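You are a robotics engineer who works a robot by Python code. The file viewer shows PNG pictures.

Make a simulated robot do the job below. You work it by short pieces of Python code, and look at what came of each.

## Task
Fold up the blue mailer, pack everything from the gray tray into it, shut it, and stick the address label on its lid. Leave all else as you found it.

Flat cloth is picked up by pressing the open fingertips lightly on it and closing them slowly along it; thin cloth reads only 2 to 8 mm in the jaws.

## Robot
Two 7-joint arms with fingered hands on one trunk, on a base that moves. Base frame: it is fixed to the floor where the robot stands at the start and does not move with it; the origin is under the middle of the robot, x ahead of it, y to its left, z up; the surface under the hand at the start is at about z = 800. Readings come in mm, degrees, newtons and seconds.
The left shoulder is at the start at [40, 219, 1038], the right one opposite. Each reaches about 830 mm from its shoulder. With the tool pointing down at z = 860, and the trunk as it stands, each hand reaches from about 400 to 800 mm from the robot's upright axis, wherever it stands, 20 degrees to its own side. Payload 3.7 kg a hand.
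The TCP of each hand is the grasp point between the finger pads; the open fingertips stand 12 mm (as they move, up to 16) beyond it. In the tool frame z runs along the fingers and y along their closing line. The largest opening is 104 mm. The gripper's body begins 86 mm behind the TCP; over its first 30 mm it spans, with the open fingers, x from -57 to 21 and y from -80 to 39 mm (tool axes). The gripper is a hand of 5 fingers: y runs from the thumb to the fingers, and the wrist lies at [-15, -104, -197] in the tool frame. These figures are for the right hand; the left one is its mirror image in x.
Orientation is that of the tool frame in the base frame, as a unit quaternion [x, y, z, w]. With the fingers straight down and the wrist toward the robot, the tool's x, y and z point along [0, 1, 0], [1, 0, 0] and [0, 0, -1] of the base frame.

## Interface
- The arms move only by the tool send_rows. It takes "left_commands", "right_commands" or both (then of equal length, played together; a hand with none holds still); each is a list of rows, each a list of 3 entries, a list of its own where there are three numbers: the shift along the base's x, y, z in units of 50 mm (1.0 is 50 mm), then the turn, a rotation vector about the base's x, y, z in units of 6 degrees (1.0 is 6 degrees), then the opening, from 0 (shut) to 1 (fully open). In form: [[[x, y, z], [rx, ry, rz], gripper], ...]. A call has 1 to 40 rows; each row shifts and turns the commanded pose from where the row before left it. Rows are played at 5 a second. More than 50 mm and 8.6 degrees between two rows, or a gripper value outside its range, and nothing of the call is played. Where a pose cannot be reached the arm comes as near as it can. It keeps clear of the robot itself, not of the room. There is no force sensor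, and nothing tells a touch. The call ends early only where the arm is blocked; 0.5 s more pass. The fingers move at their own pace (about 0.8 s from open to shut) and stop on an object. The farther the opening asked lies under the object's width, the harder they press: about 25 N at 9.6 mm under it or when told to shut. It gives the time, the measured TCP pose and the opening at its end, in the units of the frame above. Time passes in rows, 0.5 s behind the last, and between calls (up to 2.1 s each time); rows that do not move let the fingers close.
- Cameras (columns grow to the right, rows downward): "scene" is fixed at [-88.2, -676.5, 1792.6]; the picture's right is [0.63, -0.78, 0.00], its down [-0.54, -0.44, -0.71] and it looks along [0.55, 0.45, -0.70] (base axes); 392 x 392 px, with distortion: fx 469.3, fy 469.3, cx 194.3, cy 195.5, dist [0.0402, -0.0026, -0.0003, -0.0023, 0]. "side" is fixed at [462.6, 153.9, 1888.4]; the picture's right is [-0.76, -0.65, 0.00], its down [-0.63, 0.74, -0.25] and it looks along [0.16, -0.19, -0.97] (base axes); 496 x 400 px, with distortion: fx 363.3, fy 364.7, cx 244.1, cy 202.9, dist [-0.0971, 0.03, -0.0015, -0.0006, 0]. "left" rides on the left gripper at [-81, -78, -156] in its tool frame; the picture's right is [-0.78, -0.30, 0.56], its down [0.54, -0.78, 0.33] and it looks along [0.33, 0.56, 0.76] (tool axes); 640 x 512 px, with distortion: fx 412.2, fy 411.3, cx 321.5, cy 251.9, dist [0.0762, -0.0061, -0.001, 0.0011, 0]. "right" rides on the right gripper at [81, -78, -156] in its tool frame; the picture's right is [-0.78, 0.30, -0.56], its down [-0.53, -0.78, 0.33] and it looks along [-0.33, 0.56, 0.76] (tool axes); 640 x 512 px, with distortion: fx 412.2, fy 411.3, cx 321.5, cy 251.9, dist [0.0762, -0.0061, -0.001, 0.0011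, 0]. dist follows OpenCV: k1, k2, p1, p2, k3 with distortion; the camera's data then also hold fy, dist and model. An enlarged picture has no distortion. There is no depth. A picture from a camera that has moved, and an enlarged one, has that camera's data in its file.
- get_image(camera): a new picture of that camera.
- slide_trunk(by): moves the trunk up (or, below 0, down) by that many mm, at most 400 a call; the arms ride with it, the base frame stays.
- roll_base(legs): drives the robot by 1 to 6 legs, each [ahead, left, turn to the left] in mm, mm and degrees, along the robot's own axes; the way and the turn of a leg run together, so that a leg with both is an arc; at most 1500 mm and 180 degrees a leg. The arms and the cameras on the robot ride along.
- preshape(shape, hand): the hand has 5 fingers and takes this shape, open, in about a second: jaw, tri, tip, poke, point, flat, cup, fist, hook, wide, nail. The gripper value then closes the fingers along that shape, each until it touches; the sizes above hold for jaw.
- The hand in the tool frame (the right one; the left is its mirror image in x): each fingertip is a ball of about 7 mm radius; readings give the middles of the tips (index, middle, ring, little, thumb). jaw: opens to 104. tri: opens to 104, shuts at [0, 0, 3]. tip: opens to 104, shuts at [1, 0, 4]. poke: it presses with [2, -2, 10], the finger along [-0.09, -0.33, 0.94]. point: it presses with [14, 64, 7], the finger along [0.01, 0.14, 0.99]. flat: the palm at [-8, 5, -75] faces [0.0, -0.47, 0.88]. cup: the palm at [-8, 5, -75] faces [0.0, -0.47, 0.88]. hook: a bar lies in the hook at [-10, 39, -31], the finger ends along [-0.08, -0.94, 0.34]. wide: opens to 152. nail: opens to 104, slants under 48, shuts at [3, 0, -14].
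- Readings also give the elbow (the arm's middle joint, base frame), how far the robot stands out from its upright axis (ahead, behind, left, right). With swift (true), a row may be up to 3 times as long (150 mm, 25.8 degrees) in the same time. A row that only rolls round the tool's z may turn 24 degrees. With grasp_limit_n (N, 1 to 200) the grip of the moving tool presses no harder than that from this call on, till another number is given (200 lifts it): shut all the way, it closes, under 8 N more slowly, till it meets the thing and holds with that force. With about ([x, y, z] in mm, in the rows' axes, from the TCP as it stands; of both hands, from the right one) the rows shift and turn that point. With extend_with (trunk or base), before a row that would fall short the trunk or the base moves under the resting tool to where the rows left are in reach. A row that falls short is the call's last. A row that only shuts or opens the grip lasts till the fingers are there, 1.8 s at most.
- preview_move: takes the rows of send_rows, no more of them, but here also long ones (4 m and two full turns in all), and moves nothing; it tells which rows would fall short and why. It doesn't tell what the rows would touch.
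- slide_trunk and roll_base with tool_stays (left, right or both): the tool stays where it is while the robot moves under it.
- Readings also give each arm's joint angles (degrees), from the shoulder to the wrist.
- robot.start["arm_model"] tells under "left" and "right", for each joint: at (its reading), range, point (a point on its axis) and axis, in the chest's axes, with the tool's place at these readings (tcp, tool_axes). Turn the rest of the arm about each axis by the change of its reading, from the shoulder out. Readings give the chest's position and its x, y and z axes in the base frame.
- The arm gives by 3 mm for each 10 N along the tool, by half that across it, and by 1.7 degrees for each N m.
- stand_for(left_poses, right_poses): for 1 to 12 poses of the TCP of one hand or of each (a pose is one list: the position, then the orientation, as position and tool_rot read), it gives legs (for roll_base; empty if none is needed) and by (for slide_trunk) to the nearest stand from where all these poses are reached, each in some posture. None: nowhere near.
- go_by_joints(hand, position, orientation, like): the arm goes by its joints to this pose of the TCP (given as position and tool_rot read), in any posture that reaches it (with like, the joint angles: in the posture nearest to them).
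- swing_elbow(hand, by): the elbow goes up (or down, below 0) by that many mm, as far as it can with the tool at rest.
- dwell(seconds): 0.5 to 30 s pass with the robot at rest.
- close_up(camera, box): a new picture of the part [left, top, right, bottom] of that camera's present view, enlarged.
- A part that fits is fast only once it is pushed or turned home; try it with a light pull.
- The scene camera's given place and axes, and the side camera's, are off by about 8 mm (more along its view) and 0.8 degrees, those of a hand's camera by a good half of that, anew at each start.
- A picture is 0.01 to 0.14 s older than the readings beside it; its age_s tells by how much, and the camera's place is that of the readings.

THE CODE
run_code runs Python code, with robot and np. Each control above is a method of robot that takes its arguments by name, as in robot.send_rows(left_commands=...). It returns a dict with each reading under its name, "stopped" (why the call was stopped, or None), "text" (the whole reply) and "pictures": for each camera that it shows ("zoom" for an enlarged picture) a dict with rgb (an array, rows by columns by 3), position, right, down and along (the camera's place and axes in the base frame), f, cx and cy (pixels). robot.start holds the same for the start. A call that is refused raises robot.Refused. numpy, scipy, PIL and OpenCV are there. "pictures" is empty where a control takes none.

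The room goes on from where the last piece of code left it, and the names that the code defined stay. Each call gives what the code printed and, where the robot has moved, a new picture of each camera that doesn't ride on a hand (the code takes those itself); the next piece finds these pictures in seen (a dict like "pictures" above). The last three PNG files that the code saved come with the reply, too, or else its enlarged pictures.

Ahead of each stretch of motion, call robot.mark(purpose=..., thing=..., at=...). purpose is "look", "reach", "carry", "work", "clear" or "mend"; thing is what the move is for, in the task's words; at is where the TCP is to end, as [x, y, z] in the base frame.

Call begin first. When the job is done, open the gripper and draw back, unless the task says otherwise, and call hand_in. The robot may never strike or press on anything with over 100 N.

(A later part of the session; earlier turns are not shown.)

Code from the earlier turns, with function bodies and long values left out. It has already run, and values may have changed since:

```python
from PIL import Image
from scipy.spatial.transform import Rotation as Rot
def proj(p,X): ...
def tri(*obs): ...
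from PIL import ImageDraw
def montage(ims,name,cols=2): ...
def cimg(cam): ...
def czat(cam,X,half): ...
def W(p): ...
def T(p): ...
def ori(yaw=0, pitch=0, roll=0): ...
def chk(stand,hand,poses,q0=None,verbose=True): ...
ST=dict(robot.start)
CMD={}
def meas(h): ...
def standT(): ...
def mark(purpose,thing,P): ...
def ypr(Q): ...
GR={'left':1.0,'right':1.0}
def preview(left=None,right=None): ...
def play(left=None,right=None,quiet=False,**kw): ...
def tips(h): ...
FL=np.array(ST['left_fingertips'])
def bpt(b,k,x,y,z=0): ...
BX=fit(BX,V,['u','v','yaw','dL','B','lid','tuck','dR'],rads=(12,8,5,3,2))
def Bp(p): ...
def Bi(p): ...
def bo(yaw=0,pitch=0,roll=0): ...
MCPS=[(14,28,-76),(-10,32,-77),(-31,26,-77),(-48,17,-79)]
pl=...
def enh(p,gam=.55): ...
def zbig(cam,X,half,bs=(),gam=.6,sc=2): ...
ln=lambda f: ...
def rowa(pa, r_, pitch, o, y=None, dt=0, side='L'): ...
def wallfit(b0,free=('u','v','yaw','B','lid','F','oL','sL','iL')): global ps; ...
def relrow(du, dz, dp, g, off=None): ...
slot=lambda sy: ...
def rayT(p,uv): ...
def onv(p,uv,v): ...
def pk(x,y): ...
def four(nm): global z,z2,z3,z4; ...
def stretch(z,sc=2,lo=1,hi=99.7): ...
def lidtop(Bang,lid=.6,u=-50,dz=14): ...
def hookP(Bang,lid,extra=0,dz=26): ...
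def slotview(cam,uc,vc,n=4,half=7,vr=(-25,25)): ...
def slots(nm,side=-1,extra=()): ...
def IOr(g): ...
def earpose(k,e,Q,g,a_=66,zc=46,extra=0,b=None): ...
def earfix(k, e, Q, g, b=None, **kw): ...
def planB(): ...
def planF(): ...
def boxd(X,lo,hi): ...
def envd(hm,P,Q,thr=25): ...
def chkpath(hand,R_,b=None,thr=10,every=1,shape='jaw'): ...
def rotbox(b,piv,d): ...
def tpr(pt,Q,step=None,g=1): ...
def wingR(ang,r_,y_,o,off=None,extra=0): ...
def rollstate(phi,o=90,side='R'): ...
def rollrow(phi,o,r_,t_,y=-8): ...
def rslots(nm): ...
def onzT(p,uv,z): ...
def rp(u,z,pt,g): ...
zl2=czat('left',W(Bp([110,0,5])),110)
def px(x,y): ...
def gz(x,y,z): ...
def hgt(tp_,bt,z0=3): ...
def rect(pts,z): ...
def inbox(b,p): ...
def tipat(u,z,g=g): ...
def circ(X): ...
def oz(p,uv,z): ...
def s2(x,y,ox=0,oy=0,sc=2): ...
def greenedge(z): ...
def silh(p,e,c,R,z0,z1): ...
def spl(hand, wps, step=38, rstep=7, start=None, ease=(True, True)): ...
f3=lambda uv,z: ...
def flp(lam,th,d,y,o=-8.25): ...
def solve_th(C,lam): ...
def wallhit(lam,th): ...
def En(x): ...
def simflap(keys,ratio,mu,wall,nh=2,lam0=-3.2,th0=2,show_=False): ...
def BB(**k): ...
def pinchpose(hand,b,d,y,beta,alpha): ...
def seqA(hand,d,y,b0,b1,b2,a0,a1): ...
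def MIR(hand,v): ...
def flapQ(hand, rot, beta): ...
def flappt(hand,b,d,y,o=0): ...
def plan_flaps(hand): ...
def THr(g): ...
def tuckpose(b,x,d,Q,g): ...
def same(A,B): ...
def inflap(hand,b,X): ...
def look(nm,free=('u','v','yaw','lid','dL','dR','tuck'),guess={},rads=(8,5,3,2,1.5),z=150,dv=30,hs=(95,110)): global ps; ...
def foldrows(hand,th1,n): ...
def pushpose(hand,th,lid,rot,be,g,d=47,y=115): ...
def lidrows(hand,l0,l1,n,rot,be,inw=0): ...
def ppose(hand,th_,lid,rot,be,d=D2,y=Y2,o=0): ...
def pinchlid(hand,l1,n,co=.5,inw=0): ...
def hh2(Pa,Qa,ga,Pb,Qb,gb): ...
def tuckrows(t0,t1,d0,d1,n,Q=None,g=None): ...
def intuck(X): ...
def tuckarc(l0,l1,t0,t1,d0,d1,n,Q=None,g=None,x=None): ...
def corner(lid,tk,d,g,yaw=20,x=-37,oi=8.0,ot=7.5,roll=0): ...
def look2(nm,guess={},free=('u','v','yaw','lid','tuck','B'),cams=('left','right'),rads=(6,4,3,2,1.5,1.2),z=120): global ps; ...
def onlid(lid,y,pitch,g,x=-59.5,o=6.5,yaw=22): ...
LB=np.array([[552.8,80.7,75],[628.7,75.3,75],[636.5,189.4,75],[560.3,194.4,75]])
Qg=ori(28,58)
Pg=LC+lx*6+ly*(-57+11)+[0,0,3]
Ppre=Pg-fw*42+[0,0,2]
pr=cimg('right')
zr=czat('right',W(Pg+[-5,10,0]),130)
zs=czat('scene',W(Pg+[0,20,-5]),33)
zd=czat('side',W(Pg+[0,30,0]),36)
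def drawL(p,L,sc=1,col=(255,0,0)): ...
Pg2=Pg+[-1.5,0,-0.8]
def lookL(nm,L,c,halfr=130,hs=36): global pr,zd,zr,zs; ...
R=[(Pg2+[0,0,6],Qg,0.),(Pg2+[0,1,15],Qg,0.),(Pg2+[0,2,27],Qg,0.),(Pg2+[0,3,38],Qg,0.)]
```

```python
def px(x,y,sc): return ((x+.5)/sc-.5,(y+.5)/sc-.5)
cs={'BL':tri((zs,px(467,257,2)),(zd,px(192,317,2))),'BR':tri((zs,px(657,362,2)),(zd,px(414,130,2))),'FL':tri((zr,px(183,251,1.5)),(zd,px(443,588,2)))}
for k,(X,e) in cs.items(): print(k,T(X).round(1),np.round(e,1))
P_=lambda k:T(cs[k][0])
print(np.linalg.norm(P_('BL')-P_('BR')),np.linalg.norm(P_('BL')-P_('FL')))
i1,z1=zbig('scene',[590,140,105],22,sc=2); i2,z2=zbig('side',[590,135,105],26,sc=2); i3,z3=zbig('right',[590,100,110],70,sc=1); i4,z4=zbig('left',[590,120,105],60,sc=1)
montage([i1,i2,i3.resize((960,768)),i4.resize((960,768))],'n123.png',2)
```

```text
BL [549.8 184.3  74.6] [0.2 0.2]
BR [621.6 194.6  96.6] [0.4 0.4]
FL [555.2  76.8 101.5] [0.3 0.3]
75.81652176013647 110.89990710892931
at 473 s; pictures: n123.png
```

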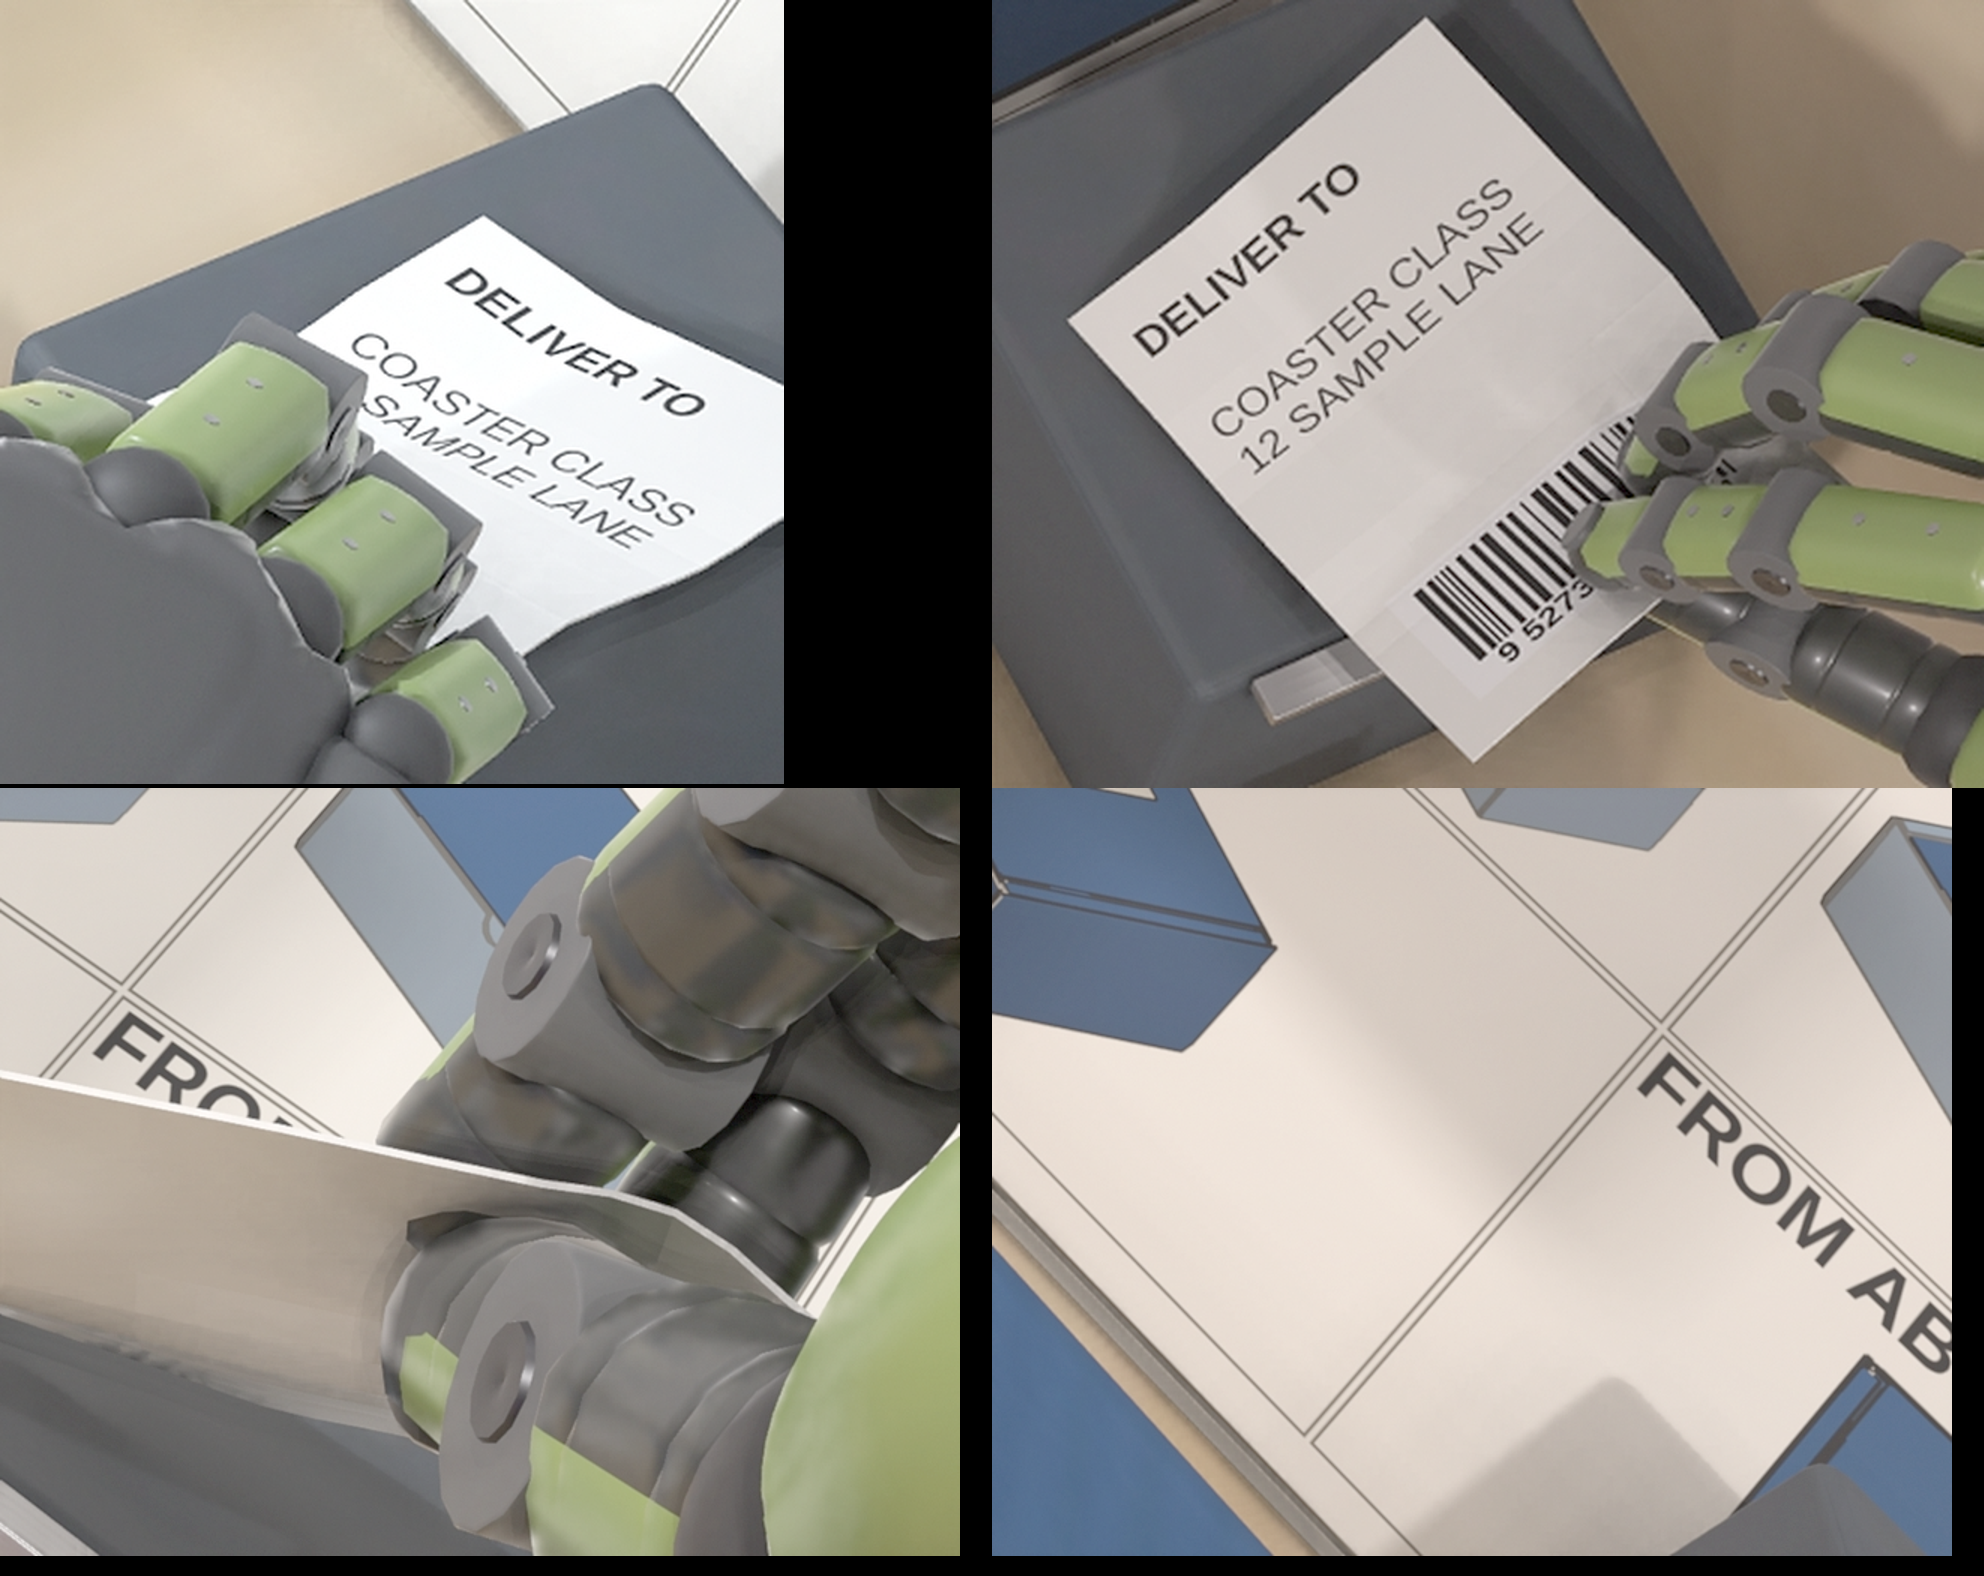

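```python
Pm,Qm=meas('right')
cur={k:P_(k) for k in cs}
x_=cur['BR']-cur['BL']; x_/=np.linalg.norm(x_); y_=cur['BL']-cur['FL']; y_-=x_*(x_@y_); y_/=np.linalg.norm(y_)
Rl=Rot.from_matrix(np.c_[x_,y_,np.cross(x_,y_)])
Rt=Rot.from_euler('z',BX['yaw'],degrees=True)*Rot.from_euler('x',-14,degrees=True)
Qp=Rt*Rl.inv()*Qm; print('hand',ypr(Qp).round(1))
loc={k:Qm.inv().apply(v-Pm) for k,v in cur.items()}
farmid=(loc['BL']+loc['BR'])/2
LID=lambda x,y,dz=0: bpt(BX,'lid',x,163.5+(BX_h-y),-1.5-dz)
BX_h=Bi(bpt(BX,'lid',0,163.5,0))[1]; print('hinge y',BX_h,[Bi(LID(0,y)).round(1) for y in (59,2,-55)])
Ptouch=LID(0,59)-Qp.apply(farmid); print('touch',Bi(Ptouch).round(1))
Phov=Ptouch+[0,0,32]
R=spl('right',[(CMD['right'][0]+[-8,-12,45],None,0.,35),(Phov+[25,25,14],Qp,0.,40),(Phov,Qp,0.)],step=34,rstep=5)
for p_,q_,g_ in R: print(Bi(p_).round(0),ypr(q_).round(0),{k:Bi(p_+q_.apply(v)).round(0).tolist() for k,v in loc.items()})
chkpath('right',[(Ptouch,Qp,0),(Ptouch+[0,0,-8],Qp,0)],thr=30)
q0R=np.array([51, 21, -44, 54, -19, 13, 63.]); chk(standT(),'right',[('hov',(Phov,Qp)),('touch',(Ptouch,Qp))],q0=q0R)
q0L=np.array([0, 42, -30, 128, -49, -61, 154.])
for yw in (-45,-60,-75,-90):
    print(yw); chk(standT(),'left',[('far',(LID(0,35,11),bo(yw,0))),('near',(LID(0,-55,11),bo(yw,0)))],q0=q0L)
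print([ (j['range']) for j in robot.start['arm_model']['left']['joints']] if 'joints' in robot.start['arm_model']['left'] else robot.start['arm_model']['left'])
print(FL, MCPS)
```

```text
hand [15.6 64.7 15.3]
hinge y 85.10145488247971 [array([-0. , 59. , 79.2]), array([-0. ,  2. , 76.8]), array([ -0. , -54.9,  74.5])]
touch [  5.1 -40.  105.7]
[141. 162. 130.] [28. 58.  0.] {'BL': [86.0, 250.0, 91.0], 'BR': [156.0, 267.0, 112.0], 'FL': [101.0, 143.0, 117.0]}
[134. 149. 150.] [28. 58.  0.] {'BL': [78.0, 238.0, 111.0], 'BR': [149.0, 254.0, 133.0], 'FL': [94.0, 131.0, 138.0]}
[119. 128. 159.] [26. 59.  2.] {'BL': [66.0, 217.0, 122.0], 'BR': [138.0, 232.0, 140.0], 'FL': [78.0, 111.0, 148.0]}
[101.  99. 157.] [24. 60.  5.] {'BL': [49.0, 191.0, 123.0], 'BR': [123.0, 203.0, 138.0], 'FL': [59.0, 84.0, 149.0]}
[ 83.  71. 156.] [22. 62.  7.] {'BL': [33.0, 165.0, 124.0], 'BR': [107.0, 174.0, 135.0], 'FL': [40.0, 57.0, 150.0]}
[ 64.  43. 155.] [20. 63. 10.] {'BL': [16.0, 139.0, 124.0], 'BR': [92.0, 145.0, 132.0], 'FL': [20.0, 31.0, 150.0]}
[ 46.  15. 153.] [18. 64. 13.] {'BL': [0.0, 112.0, 125.0], 'BR': [76.0, 115.0, 128.0], 'FL': [1.0, 5.0, 151.0]}
[ 31.  -7. 150.] [16. 65. 15.] {'BL': [-12.0, 92.0, 123.0], 'BR': [64.0, 92.0, 123.0], 'FL': [-14.0, -15.0, 150.0]}
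[ 18. -24. 145.] [16. 65. 15.] {'BL': [-25.0, 75.0, 119.0], 'BR': [51.0, 75.0, 119.0], 'FL': [-26.0, -32.0, 145.0]}
[ 10. -34. 141.] [16. 65. 15.] {'BL': [-33.0, 65.0, 114.0], 'BR': [43.0, 65.0, 114.0], 'FL': [-35.0, -42.0, 141.0]}
[  5. -40. 138.] [16. 65. 15.] {'BL': [-38.0, 59.0, 111.0], 'BR': [38.0, 59.0, 111.0], 'FL': [-40.0, -49.0, 138.0]}
[  5. -40. 106.] [16. 65. 15.] 0 ['thumb/F+ 14', 'index/lid- 30', 'middle/lid- 25', 'ring/lid- 23', 'little/lid- 26', 'thumb/lid- 14', 'thumb/tuck+ 20'] []
[  5. -40.  98.] [16. 65. 15.] 0 ['thumb/F+ 6', 'palm/F- 28', 'index/lid- 22', 'middle/lid- 17', 'ring/lid- 15', 'little/lid- 18', 'thumb/lid- 6', 'thumb/tuck+ 12'] []
right hov err 0.0 margin 30 [ 18.   7. -43. 103. -59. -32.  84.] elbow [ 151. -242. -295.] wrist [ 346.  -42. -207.]
right touch err 0.0 margin 33 [ 19.  10. -47.  99. -68. -34.  97.] elbow [ 155. -258. -292.] wrist [ 346.  -42. -239.]
-45
left far err 0.0 margin 43 [ 81.  20. -83.  63.  85. -53.  -7.] elbow [340. 310. -43.] wrist [570. 128. -45.]
left near err 0.0 margin 52 [ 75.  32. -78.  92.  70. -58.  12.] elbow [310. 371. -66.] wrist [480. 132. -48.]
-60
left far err 0.0 margin 30 [  92.   16. -107.   53.  -56.   47.  142.] elbow [348. 290.   8.] wrist [594. 140. -45.]
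left near err 0.0 margin 14 [ 111.   22. -133.   86.  -45.   25.  151.] elbow [323. 327.  93.] wrist [505. 144. -48.]
-75
left far err 0.0 margin 34 [ 86.  11. -92.  38. -58.  64. 120.] elbow [353. 261. -20.] wrist [621. 145. -45.]
left near err 0.0 margin 32 [  92.   28. -103.   78.  -62.   48.  140.] elbow [327. 353.   8.] wrist [532. 150. -48.]
-90
left far err 7.1 margin 0 [ 85.  -6. -79.   2. -65.  84.  92.] elbow [351. 166. -20.] wrist [642. 144. -45.]
left near err 424.8 margin 0 [ 89. -23. -86.   2. -71. 115.  23.] elbow [322.  78.  -3.] wrist [596. -28.  -9.]
{'at': [97.09, 30.65, -48.95, 97.02, 65.14, -115.26, 51.35], 'range': [[-66.0, 170.0], [-23.0, 147.0], [-147.0, 147.0], [2.0, 144.0], [-164.0, 164.0], [-115.0, 115.0], [-172.0, 172.0]], 'point': [[38.2, 151.3, 0.6], [38.2, 219.9, 0.5], [119.4, 268.4, 10.7], [314.9, 368.6, 48.5], [350.7, 311.0, 116.3], [389.0, 170.5, 252.0], [422.2, 170.4, 208.1]], 'axis': [[0.0, -1.0, 0.0007], [-0.1252, 0.0007, 0.9921], [-0.8536, -0.5098, -0.1073], [0.4265, -0.5654, -0.706], [-0.1927, 0.7058, -0.6817], [-0.6225, -0.6249, -0.4711], [-0.6038, 0.0005, 0.7971]], 'slides': [False, False, False, False, False, False, False], 'tcp': [494.0, 155.3, 55.0], 'tool_axes': [[-0.0001, 1.0, -0.0007], [1.0, 0.0001, 0.0025], [0.0025, -0.0007, -1.0]]}
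[[-11.5  97.  -25.7]
 [ 11.5 106.3 -18.5]
 [ 33.4  97.5 -23.9]
 [ 53.6  73.4 -32.5]
 [-38.9  56.8 -48.2]] [(14, 28, -76), (-10, 32, -77), (-31, 26, -77), (-48, 17, -79)]
at 473 s; pictures: none, as the robot has not moved
```

```python
Qsl=Rot.from_euler('z',BX['yaw'],degrees=True)*Rot.from_euler('x',2.37,degrees=True)
QL=Qsl*ori(-45,0); print(ypr(QL))
PL=Bp([-150,25,140])
L=spl('left',[(PL,QL,.15)],step=30,rstep=7.6,ease=(False,True))
L,R2=same(L,R)
print(len(L),len(R2))
chkpath('left',L,thr=35)
print([hh2(*l,*r_) for l,r_ in zip(L,R2)])
for p_,q_,g_ in R2: print(Bi(p_).round(0),ypr(q_).round(0),g_)
chkpath('right',R2[::2],thr=30)
pv=preview(left=L+[(LID(0,35,30),QL,.15)],right=R2+[(Ptouch,Qp,0)]); print(pv['text'][:500])
print(hh2(LID(0,35,11),QL,.15,Ptouch+[0,0,-8],Qp,0), hh2(LID(0,35,11),QL,.15,Ptouch+[0,0,-8],Qp,.25))
```

```text
[-50.3   1.7   1.7]
17 17
[-195. -106.  134.] [  7.  54. -70.] 0.23 [] []
[-192.  -98.  135.] [  4.  52. -64.] 0.23 [] []
[-190.  -90.  135.] [  1.  50. -59.] 0.22 [] []
[-187.  -81.  135.] [ -2.  48. -54.] 0.22 [] []
[-184.  -73.  136.] [ -5.  45. -48.] 0.21 [] []
[-181.  -65.  136.] [ -8.  42. -43.] 0.21 [] []
[-178.  -57.  136.] [-11.  40. -38.] 0.2 [] []
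[-175.  -48.  137.] [-14.  37. -33.] 0.2 [] []
[-173.  -40.  137.] [-18.  34. -28.] 0.19 [] []
[-170.  -32.  137.] [-21.  30. -24.] 0.19 [] []
[-167.  -24.  138.] [-25.  27. -19.] 0.18 [] []
[-164.  -16.  138.] [-28.  23. -15.] 0.18 [] []
[-161.   -7.  139.] [-32.  19. -11.] 0.17 [] []
[-158.    1.  139.] [-37.  15.  -7.] 0.17 [] []
[-156.    9.  139.] [-41.  11.  -4.] 0.16 [] []
[-153.   17.  140.] [-46.   6.  -1.] 0.15 [] []
[-150.   25.  140.] [-50.   2.   2.] 0.15 [] []
['thumb-cam 326', 'thumb-cam 320', 'thumb-cam 314', 'thumb-cam 299', 'thumb-cam 283', 'thumb-cam 267', 'thumb-cam 253', 'thumb-cam 243', 'cam-cam 224', 'index-index 203', 'index-index 183', 'index-index 167', 'index-index 154', 'index-index 144', 'index-index 136', 'index-index 131', 'index-index 127']
[142. 163. 125.] [28. 58.  0.] 0.0
[139. 158. 136.] [28. 58.  0.] 0.0
[134. 150. 149.] [28. 58.  0.] 0.0
[125. 137. 155.] [27. 59.  1.] 0.0
[115. 121. 158.] [26. 60.  3.] 0.0
[103. 103. 158.] [24. 60.  4.] 0.0
[ 91.  84. 157.] [23. 61.  6.] 0.0
[ 79.  66. 156.] [21. 62.  8.] 0.0
[ 67.  48. 155.] [20. 63. 10.] 0.0
[ 56.  30. 154.] [19. 63. 11.] 0.0
[ 44.  12. 153.] [17. 64. 13.] 0.0
[ 34.  -2. 151.] [16. 64. 15.] 0.0
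[ 26. -14. 148.] [16. 65. 15.] 0.0
[ 18. -24. 145.] [16. 65. 15.] 0.0
[ 13. -31. 142.] [16. 65. 15.] 0.0
[  8. -36. 140.] [16. 65. 15.] 0.0
[  5. -40. 138.] [16. 65. 15.] 0.0
[142. 163. 125.] [28. 58.  0.] 0.0 [] []
[134. 150. 149.] [28. 58.  0.] 0.0 [] []
[115. 121. 158.] [26. 60.  3.] 0.0 [] []
[ 91.  84. 157.] [23. 61.  6.] 0.0 [] []
[ 67.  48. 155.] [20. 63. 10.] 0.0 [] []
[ 44.  12. 153.] [17. 64. 13.] 0.0 [] []
[ 26. -14. 148.] [16. 65. 15.] 0.0 [] []
[ 13. -31. 142.] [16. 65. 15.] 0.0 [] []
[  5. -40. 138.] [16. 65. 15.] 0.0 [] []
preview 18 every row is in reach
left fingertips at the last pose, as now bent (base frame): [[485.0, -227.0, 905.0], [501.0, -221.0, 906.0], [516.0, -217.0, 910.0], [532.0, -214.0, 923.0], [478.0, -187.0, 905.0]]
right fingertips at the last pose, as now bent (base frame): [[421.0, -174.0, 909.0], [418.0, -191.0, 906.0], [412.0, -206.0, 900.0], [401.0, -220.0, 902.0], [414.0, -177.0, 900.0]]
every row is in reach
left fingertips at the last pose, as now bent (base frame): [[485.0, -227.0, 905.0], [501.0, -221.0, 906.0], [516.0, -217.0, 910.0], [532.0, -214.0, 923.0], [478.0, -187.0, 905.0]]
right fingertips at the last pose, as now bent (base frame): [[421.0, -174.0, 909.0], [418.0, -191.0, 906.0], [412.0, -206.0, 900.0], [401.0, -220.0, 902.0], [414.0, -177.0, 900.0]]
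thumb-index 37 thumb-index 28
at 473 s; pictures: scene, side
```

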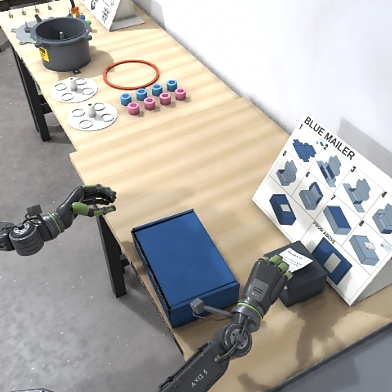

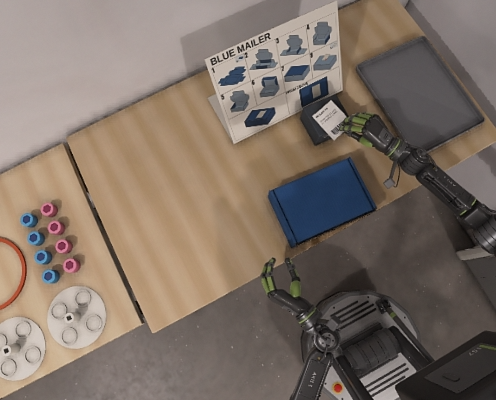

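```python
L=[(p_,q_,GR['left']) for p_,q_,g_ in L]
mark('carry','address label',Ptouch)
r=play(left=L,right=R2)
Pm,Qm=meas('right'); pred=[Pm+Qm.apply(v) for v in loc.values()]
def lookL2(nm,L_,c,hs=36,hl=110):
    global pl,zl2,zr,zs,zd
    zl2=czat('left',W(c),hl); zr=czat('right',W(c),150); zs=czat('scene',W(c),hs+4); zd=czat('side',W(c),hs)
    montage([drawL(zl2,L_).resize((960,768),Image.LANCZOS),drawL(zr,L_).resize((960,768),Image.LANCZOS),drawL(zs,L_,2),drawL(zd,L_,2)],nm,2)
lookL2('n124.png',pred,Bp([0,5,115]))
```

```text
left P [290.2 -20.2 140.6] ypr [-50.3   1.2   1.7] w 24.0 jaw dev [-0.8  1.1  0.6] 0.5deg q [100, 39, -108, 70, 115, -46, -25]
right P [ 440.8 -101.6  136.9] ypr [15.9 64.8 15. ] w 0.0 jaw dev [ 1.4 -1.1 -0.8] 0.4deg q [11, 0, -34, 104, -55, -23, 70]
stand [ 454.2 -658.3   -2.5   94.3] t 477.0
at 477 s; pictures: scene, side, n124.png
```

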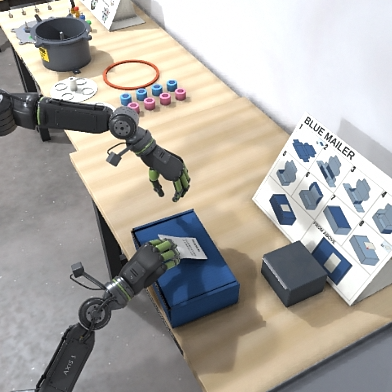

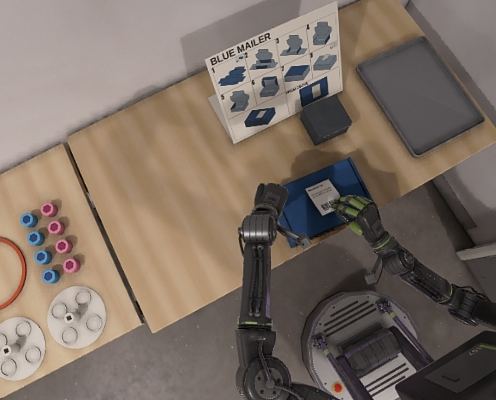

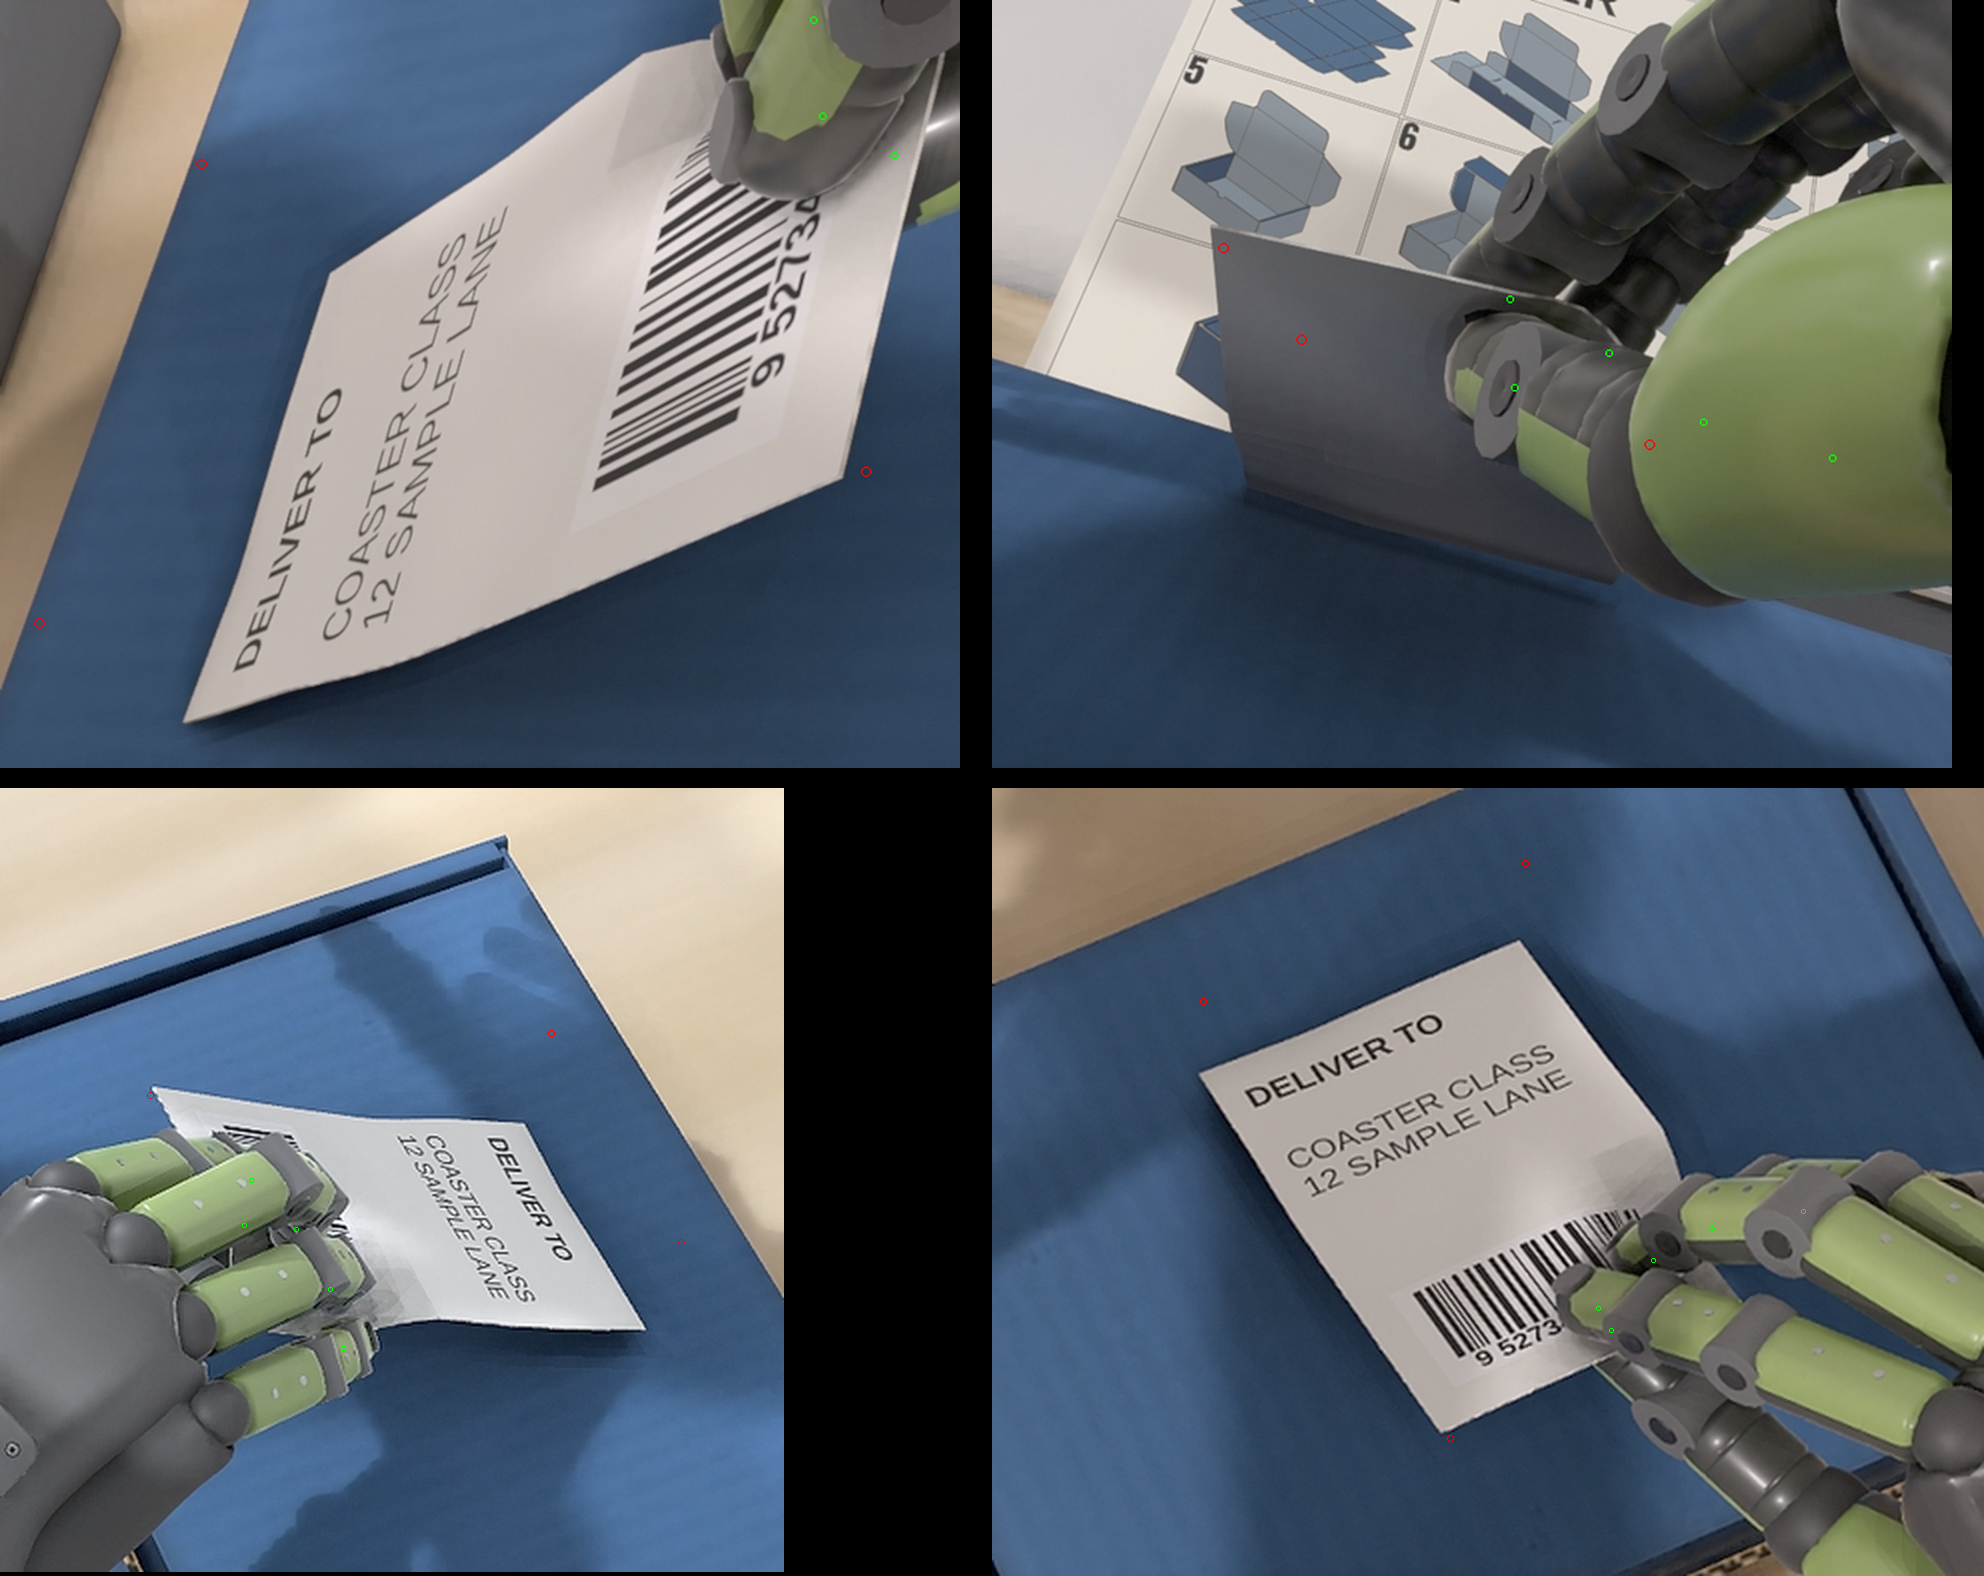

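```python
cs={'BL':tri((zl2,px(183,722,1.5)),(zs,px(524,1124-788,2)),(zd,px(1199-992,1074-788,2))),
    'BR':tri((zl2,px(330,272,1.5)),(zs,px(645,1329-788,2)),(zd,px(1520-992,940-788,2))),
    'FL':tri((zl2,px(843,478,1.5)),(zs,px(153,1087-788,2)),(zd,px(1442-992,1434-788,2)),(zr,px(1212-992,229,1.5)))}
for k,(X,e) in cs.items(): print(k,Bi(T(X)).round(1),np.round(e,1))
print(Bi(meas('right')[0]).round(1), np.array([Bi(t) for t in tips('right')]).round(1))
print(Bi(T(tri((zs,px(524,1124-788,2)),(zd,px(1199-992,1074-788,2)))[0])),Bi(T(tri((zs,px(645,1329-788,2)),(zd,px(1520-992,940-788,2)))[0])))
```

```text
BL [-35.7  49.9  80. ] [0.4 0.3 0.4]
BR [40.2 48.7 83.6] [0.4 0.5 0.3]
FL [-40.  -48.5 138.3] [0.1 0.7 0.1 0.7]
[  6.6 -41.  136.9] [[ -0.2 -38.1 140.4]
 [ 15.6 -33.  136.9]
 [ 31.7 -31.2 131.3]
 [ 49.9 -35.4 132.3]
 [  3.7 -42.  129.7]]
[-35.9434976   49.90808888  79.43737716] [40.05536468 48.67666355 83.01051251]
at 477 s; pictures: none, as the robot has not moved
```

```python
P0=Bi(CMD['right'][0]); print(P0)
Qp2=Rot.from_euler('z',1.3,degrees=True)*Qp
R=[(Bp(P0+[0.3,4,2.5]),Rot.from_euler('z',.7,degrees=True)*Qp,0.),(Bp(P0+[0.6,9.5,2]),Qp2,0.),(Bp(P0+[0.6,8,-4]),Qp2,0.),(Bp(P0+[0.6,4,-13]),Qp2,0.)]
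mark('carry','address label',Bp(P0+[0.6,-3,-40]))
r=play(right=R)
TG=[LID(-38,59),LID(38,59),LID(38,-55),LID(-38,-55)]
lookL2('n125.png',TG,Bp([0,5,100]))
```

```text
[  5.12806039 -39.99550748 137.69495941]
left P [289.7 -23.  140.7] ypr [-50.2   1.3   1.5] w 24.0 jaw dev [-1.3 -1.6  0.7] 0.4deg q [100, 39, -108, 71, 115, -46, -25]
right P [439.6 -96.8 125.4] ypr [16.7 64.5 15. ] w 0.0 jaw dev [-0.8 -0.3  0.7] 0.4deg q [11, 1, -34, 102, -58, -21, 75]
stand [ 454.2 -658.3   -2.5   93.8] t 478.8
at 479 s; pictures: scene, side, n125.png
```

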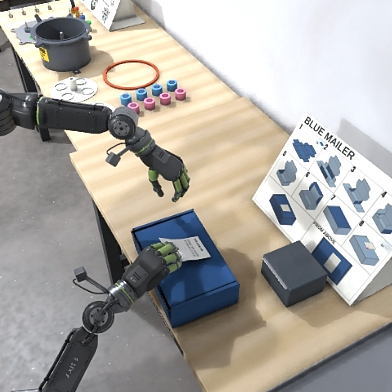

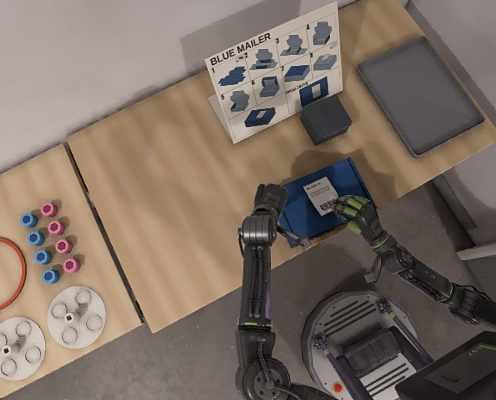

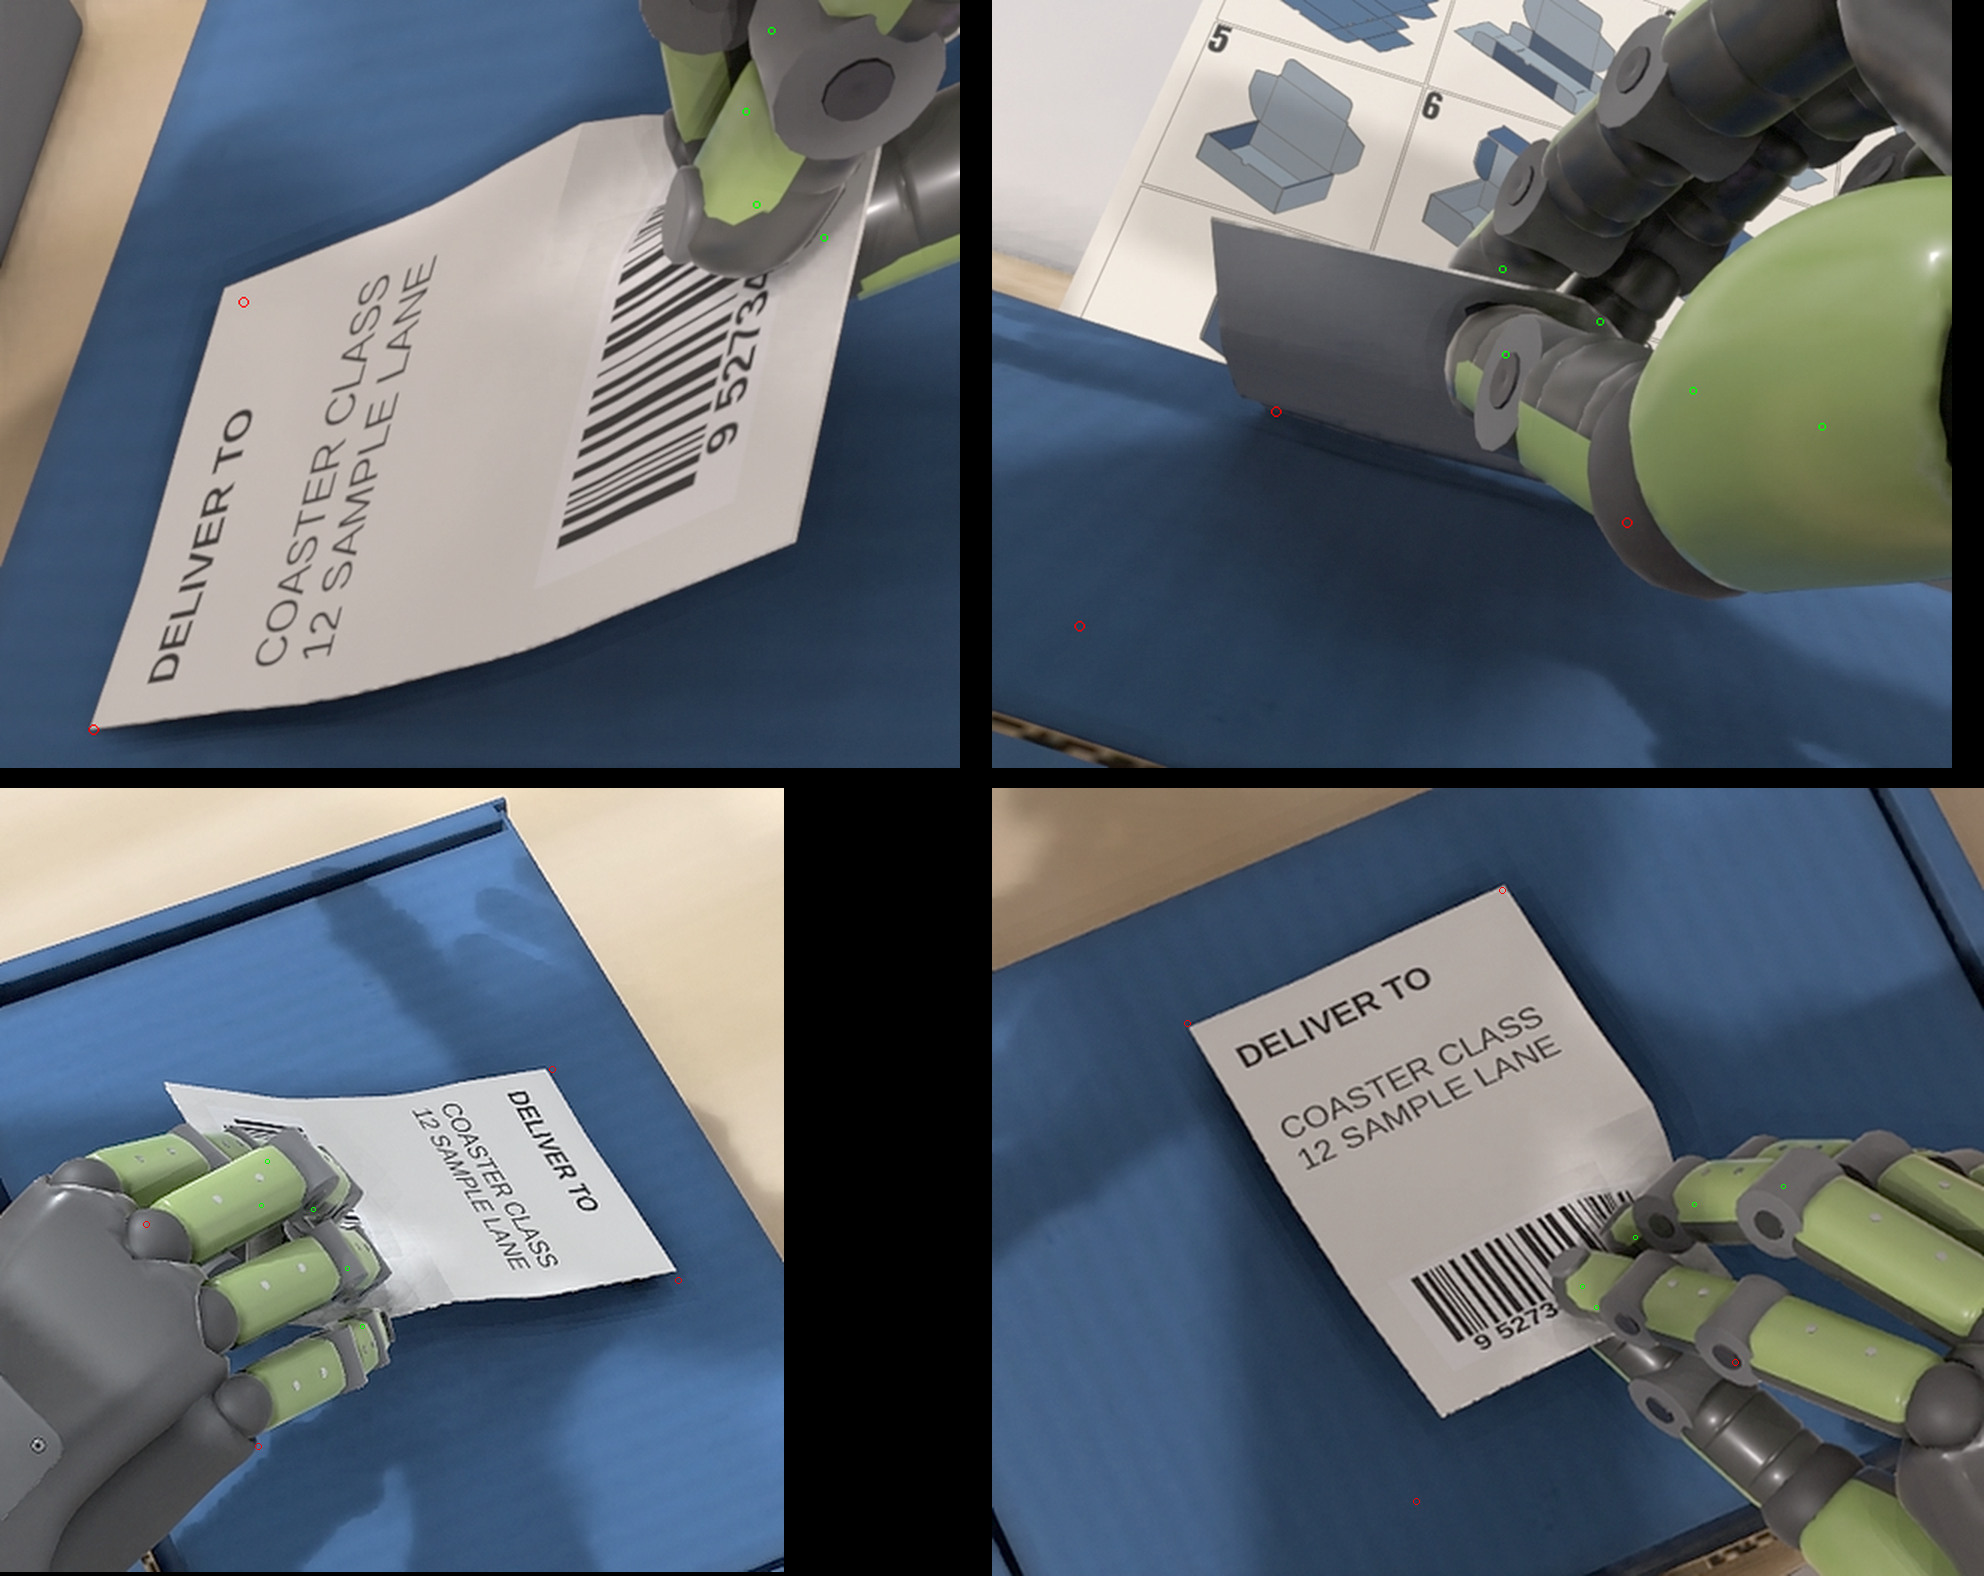

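```python
R=[(Bp(P0+[0.8,2,-19]),Qp2,0.),(Bp(P0+[0.8,0,-25]),Qp2,0.),(Bp(P0+[0.8,-1.5,-30]),Qp2,0.),(Bp(P0+[0.8,-2.5,-34]),Qp2,0.)]
gL=GR['left']
L=spl('left',[(LID(-12,32,42),QL,gL,30),(LID(-3,32,13),QL,gL)],step=36)+[(LID(-3,32,9.5),QL,gL)]
print(len(L)); chkpath('left',L,thr=25)
print([hh2(*l,*R[min(i,len(R)-1)]) for i,l in enumerate(L)])
chkpath('right',R[-1:],thr=20)
mark('work','address label',L[-1][0])
r=play(left=L,right=R)
print(ST['left_fingertips'],[Bi(t).round(1).tolist() for t in tips('left')])
lookL2('n126.png',TG,Bp([0,0,90]),hl=150)
```

```text
9
[-136.   26.  138.] [-50.   2.   2.] 0.24 [] []
[-115.   26.  135.] [-50.   2.   2.] 0.24 [] []
[-84.  28. 130.] [-50.   2.   2.] 0.24 [] []
[-51.  29. 126.] [-50.   2.   2.] 0.24 [] []
[-25.  30. 119.] [-50.   2.   2.] 0.24 [] []
[-12.  31. 109.] [-50.   2.   2.] 0.24 ['index/lid- 20', 'middle/lid- 20', 'ring/lid- 24', 'thumb/lid- 19'] []
[-6. 31. 98.] [-50.   2.   2.] 0.24 ['ring/B+ 21', 'index/lid- 10', 'middle/lid- 10', 'ring/lid- 14', 'thumb/lid- 9'] []
[-3. 31. 91.] [-50.   2.   2.] 0.24 ['middle/B+ 24', 'ring/B+ 16', 'little/B+ 21', 'index/lid- 2', 'middle/lid- 2', 'ring/lid- 6', 'little/lid- 20', 'thumb/lid- 2'] []
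[-3. 32. 88.] [-50.   2.   2.] 0.24 ['middle/B+ 23', 'ring/B+ 14', 'little/B+ 18', 'index/lid- -1', 'middle/lid- -1', 'ring/lid- 3', 'little/lid- 16', 'thumb/lid- -2'] []
['index-index 120', 'index-index 105', 'index-index 85', 'thumb-index 69', 'thumb-index 51', 'thumb-index 42', 'thumb-index 38', 'thumb-index 35', 'thumb-index 34']
[  6. -42. 104.] [17. 65. 15.] 0.0 ['thumb/F+ 11', 'thumb/lid- 12', 'thumb/tuck+ 17'] []
left P [436.7 -28.8  93.3] ypr [-50.1   1.4   1.6] w 24.8 jaw dev [-1.3 -0.3  5.8] 0.3deg q [99, 20, -116, 68, 109, -34, -5]
right P [ 440.2 -104.8  104.5] ypr [16.8 64.7 14.9] w 0.0 jaw dev [ 0.2 -1.7  0.8] 0.4deg q [11, 3, -36, 101, -68, -22, 87]
stand [ 454.2 -658.3   -2.5   93.3] t 480.9
[[-5.8, 18.6, 3.7], [11.3, 19.4, 4.6], [27.2, 19.7, -0.1], [42.7, 22.7, -11.9], [1.9, -20.5, 3.9]] [[13.0, 40.5, 89.9], [1.4, 53.1, 89.5], [-9.6, 64.3, 94.7], [-18.5, 76.9, 107.0], [-20.0, 18.2, 88.9]]
at 481 s; pictures: scene, side, n126.png
```

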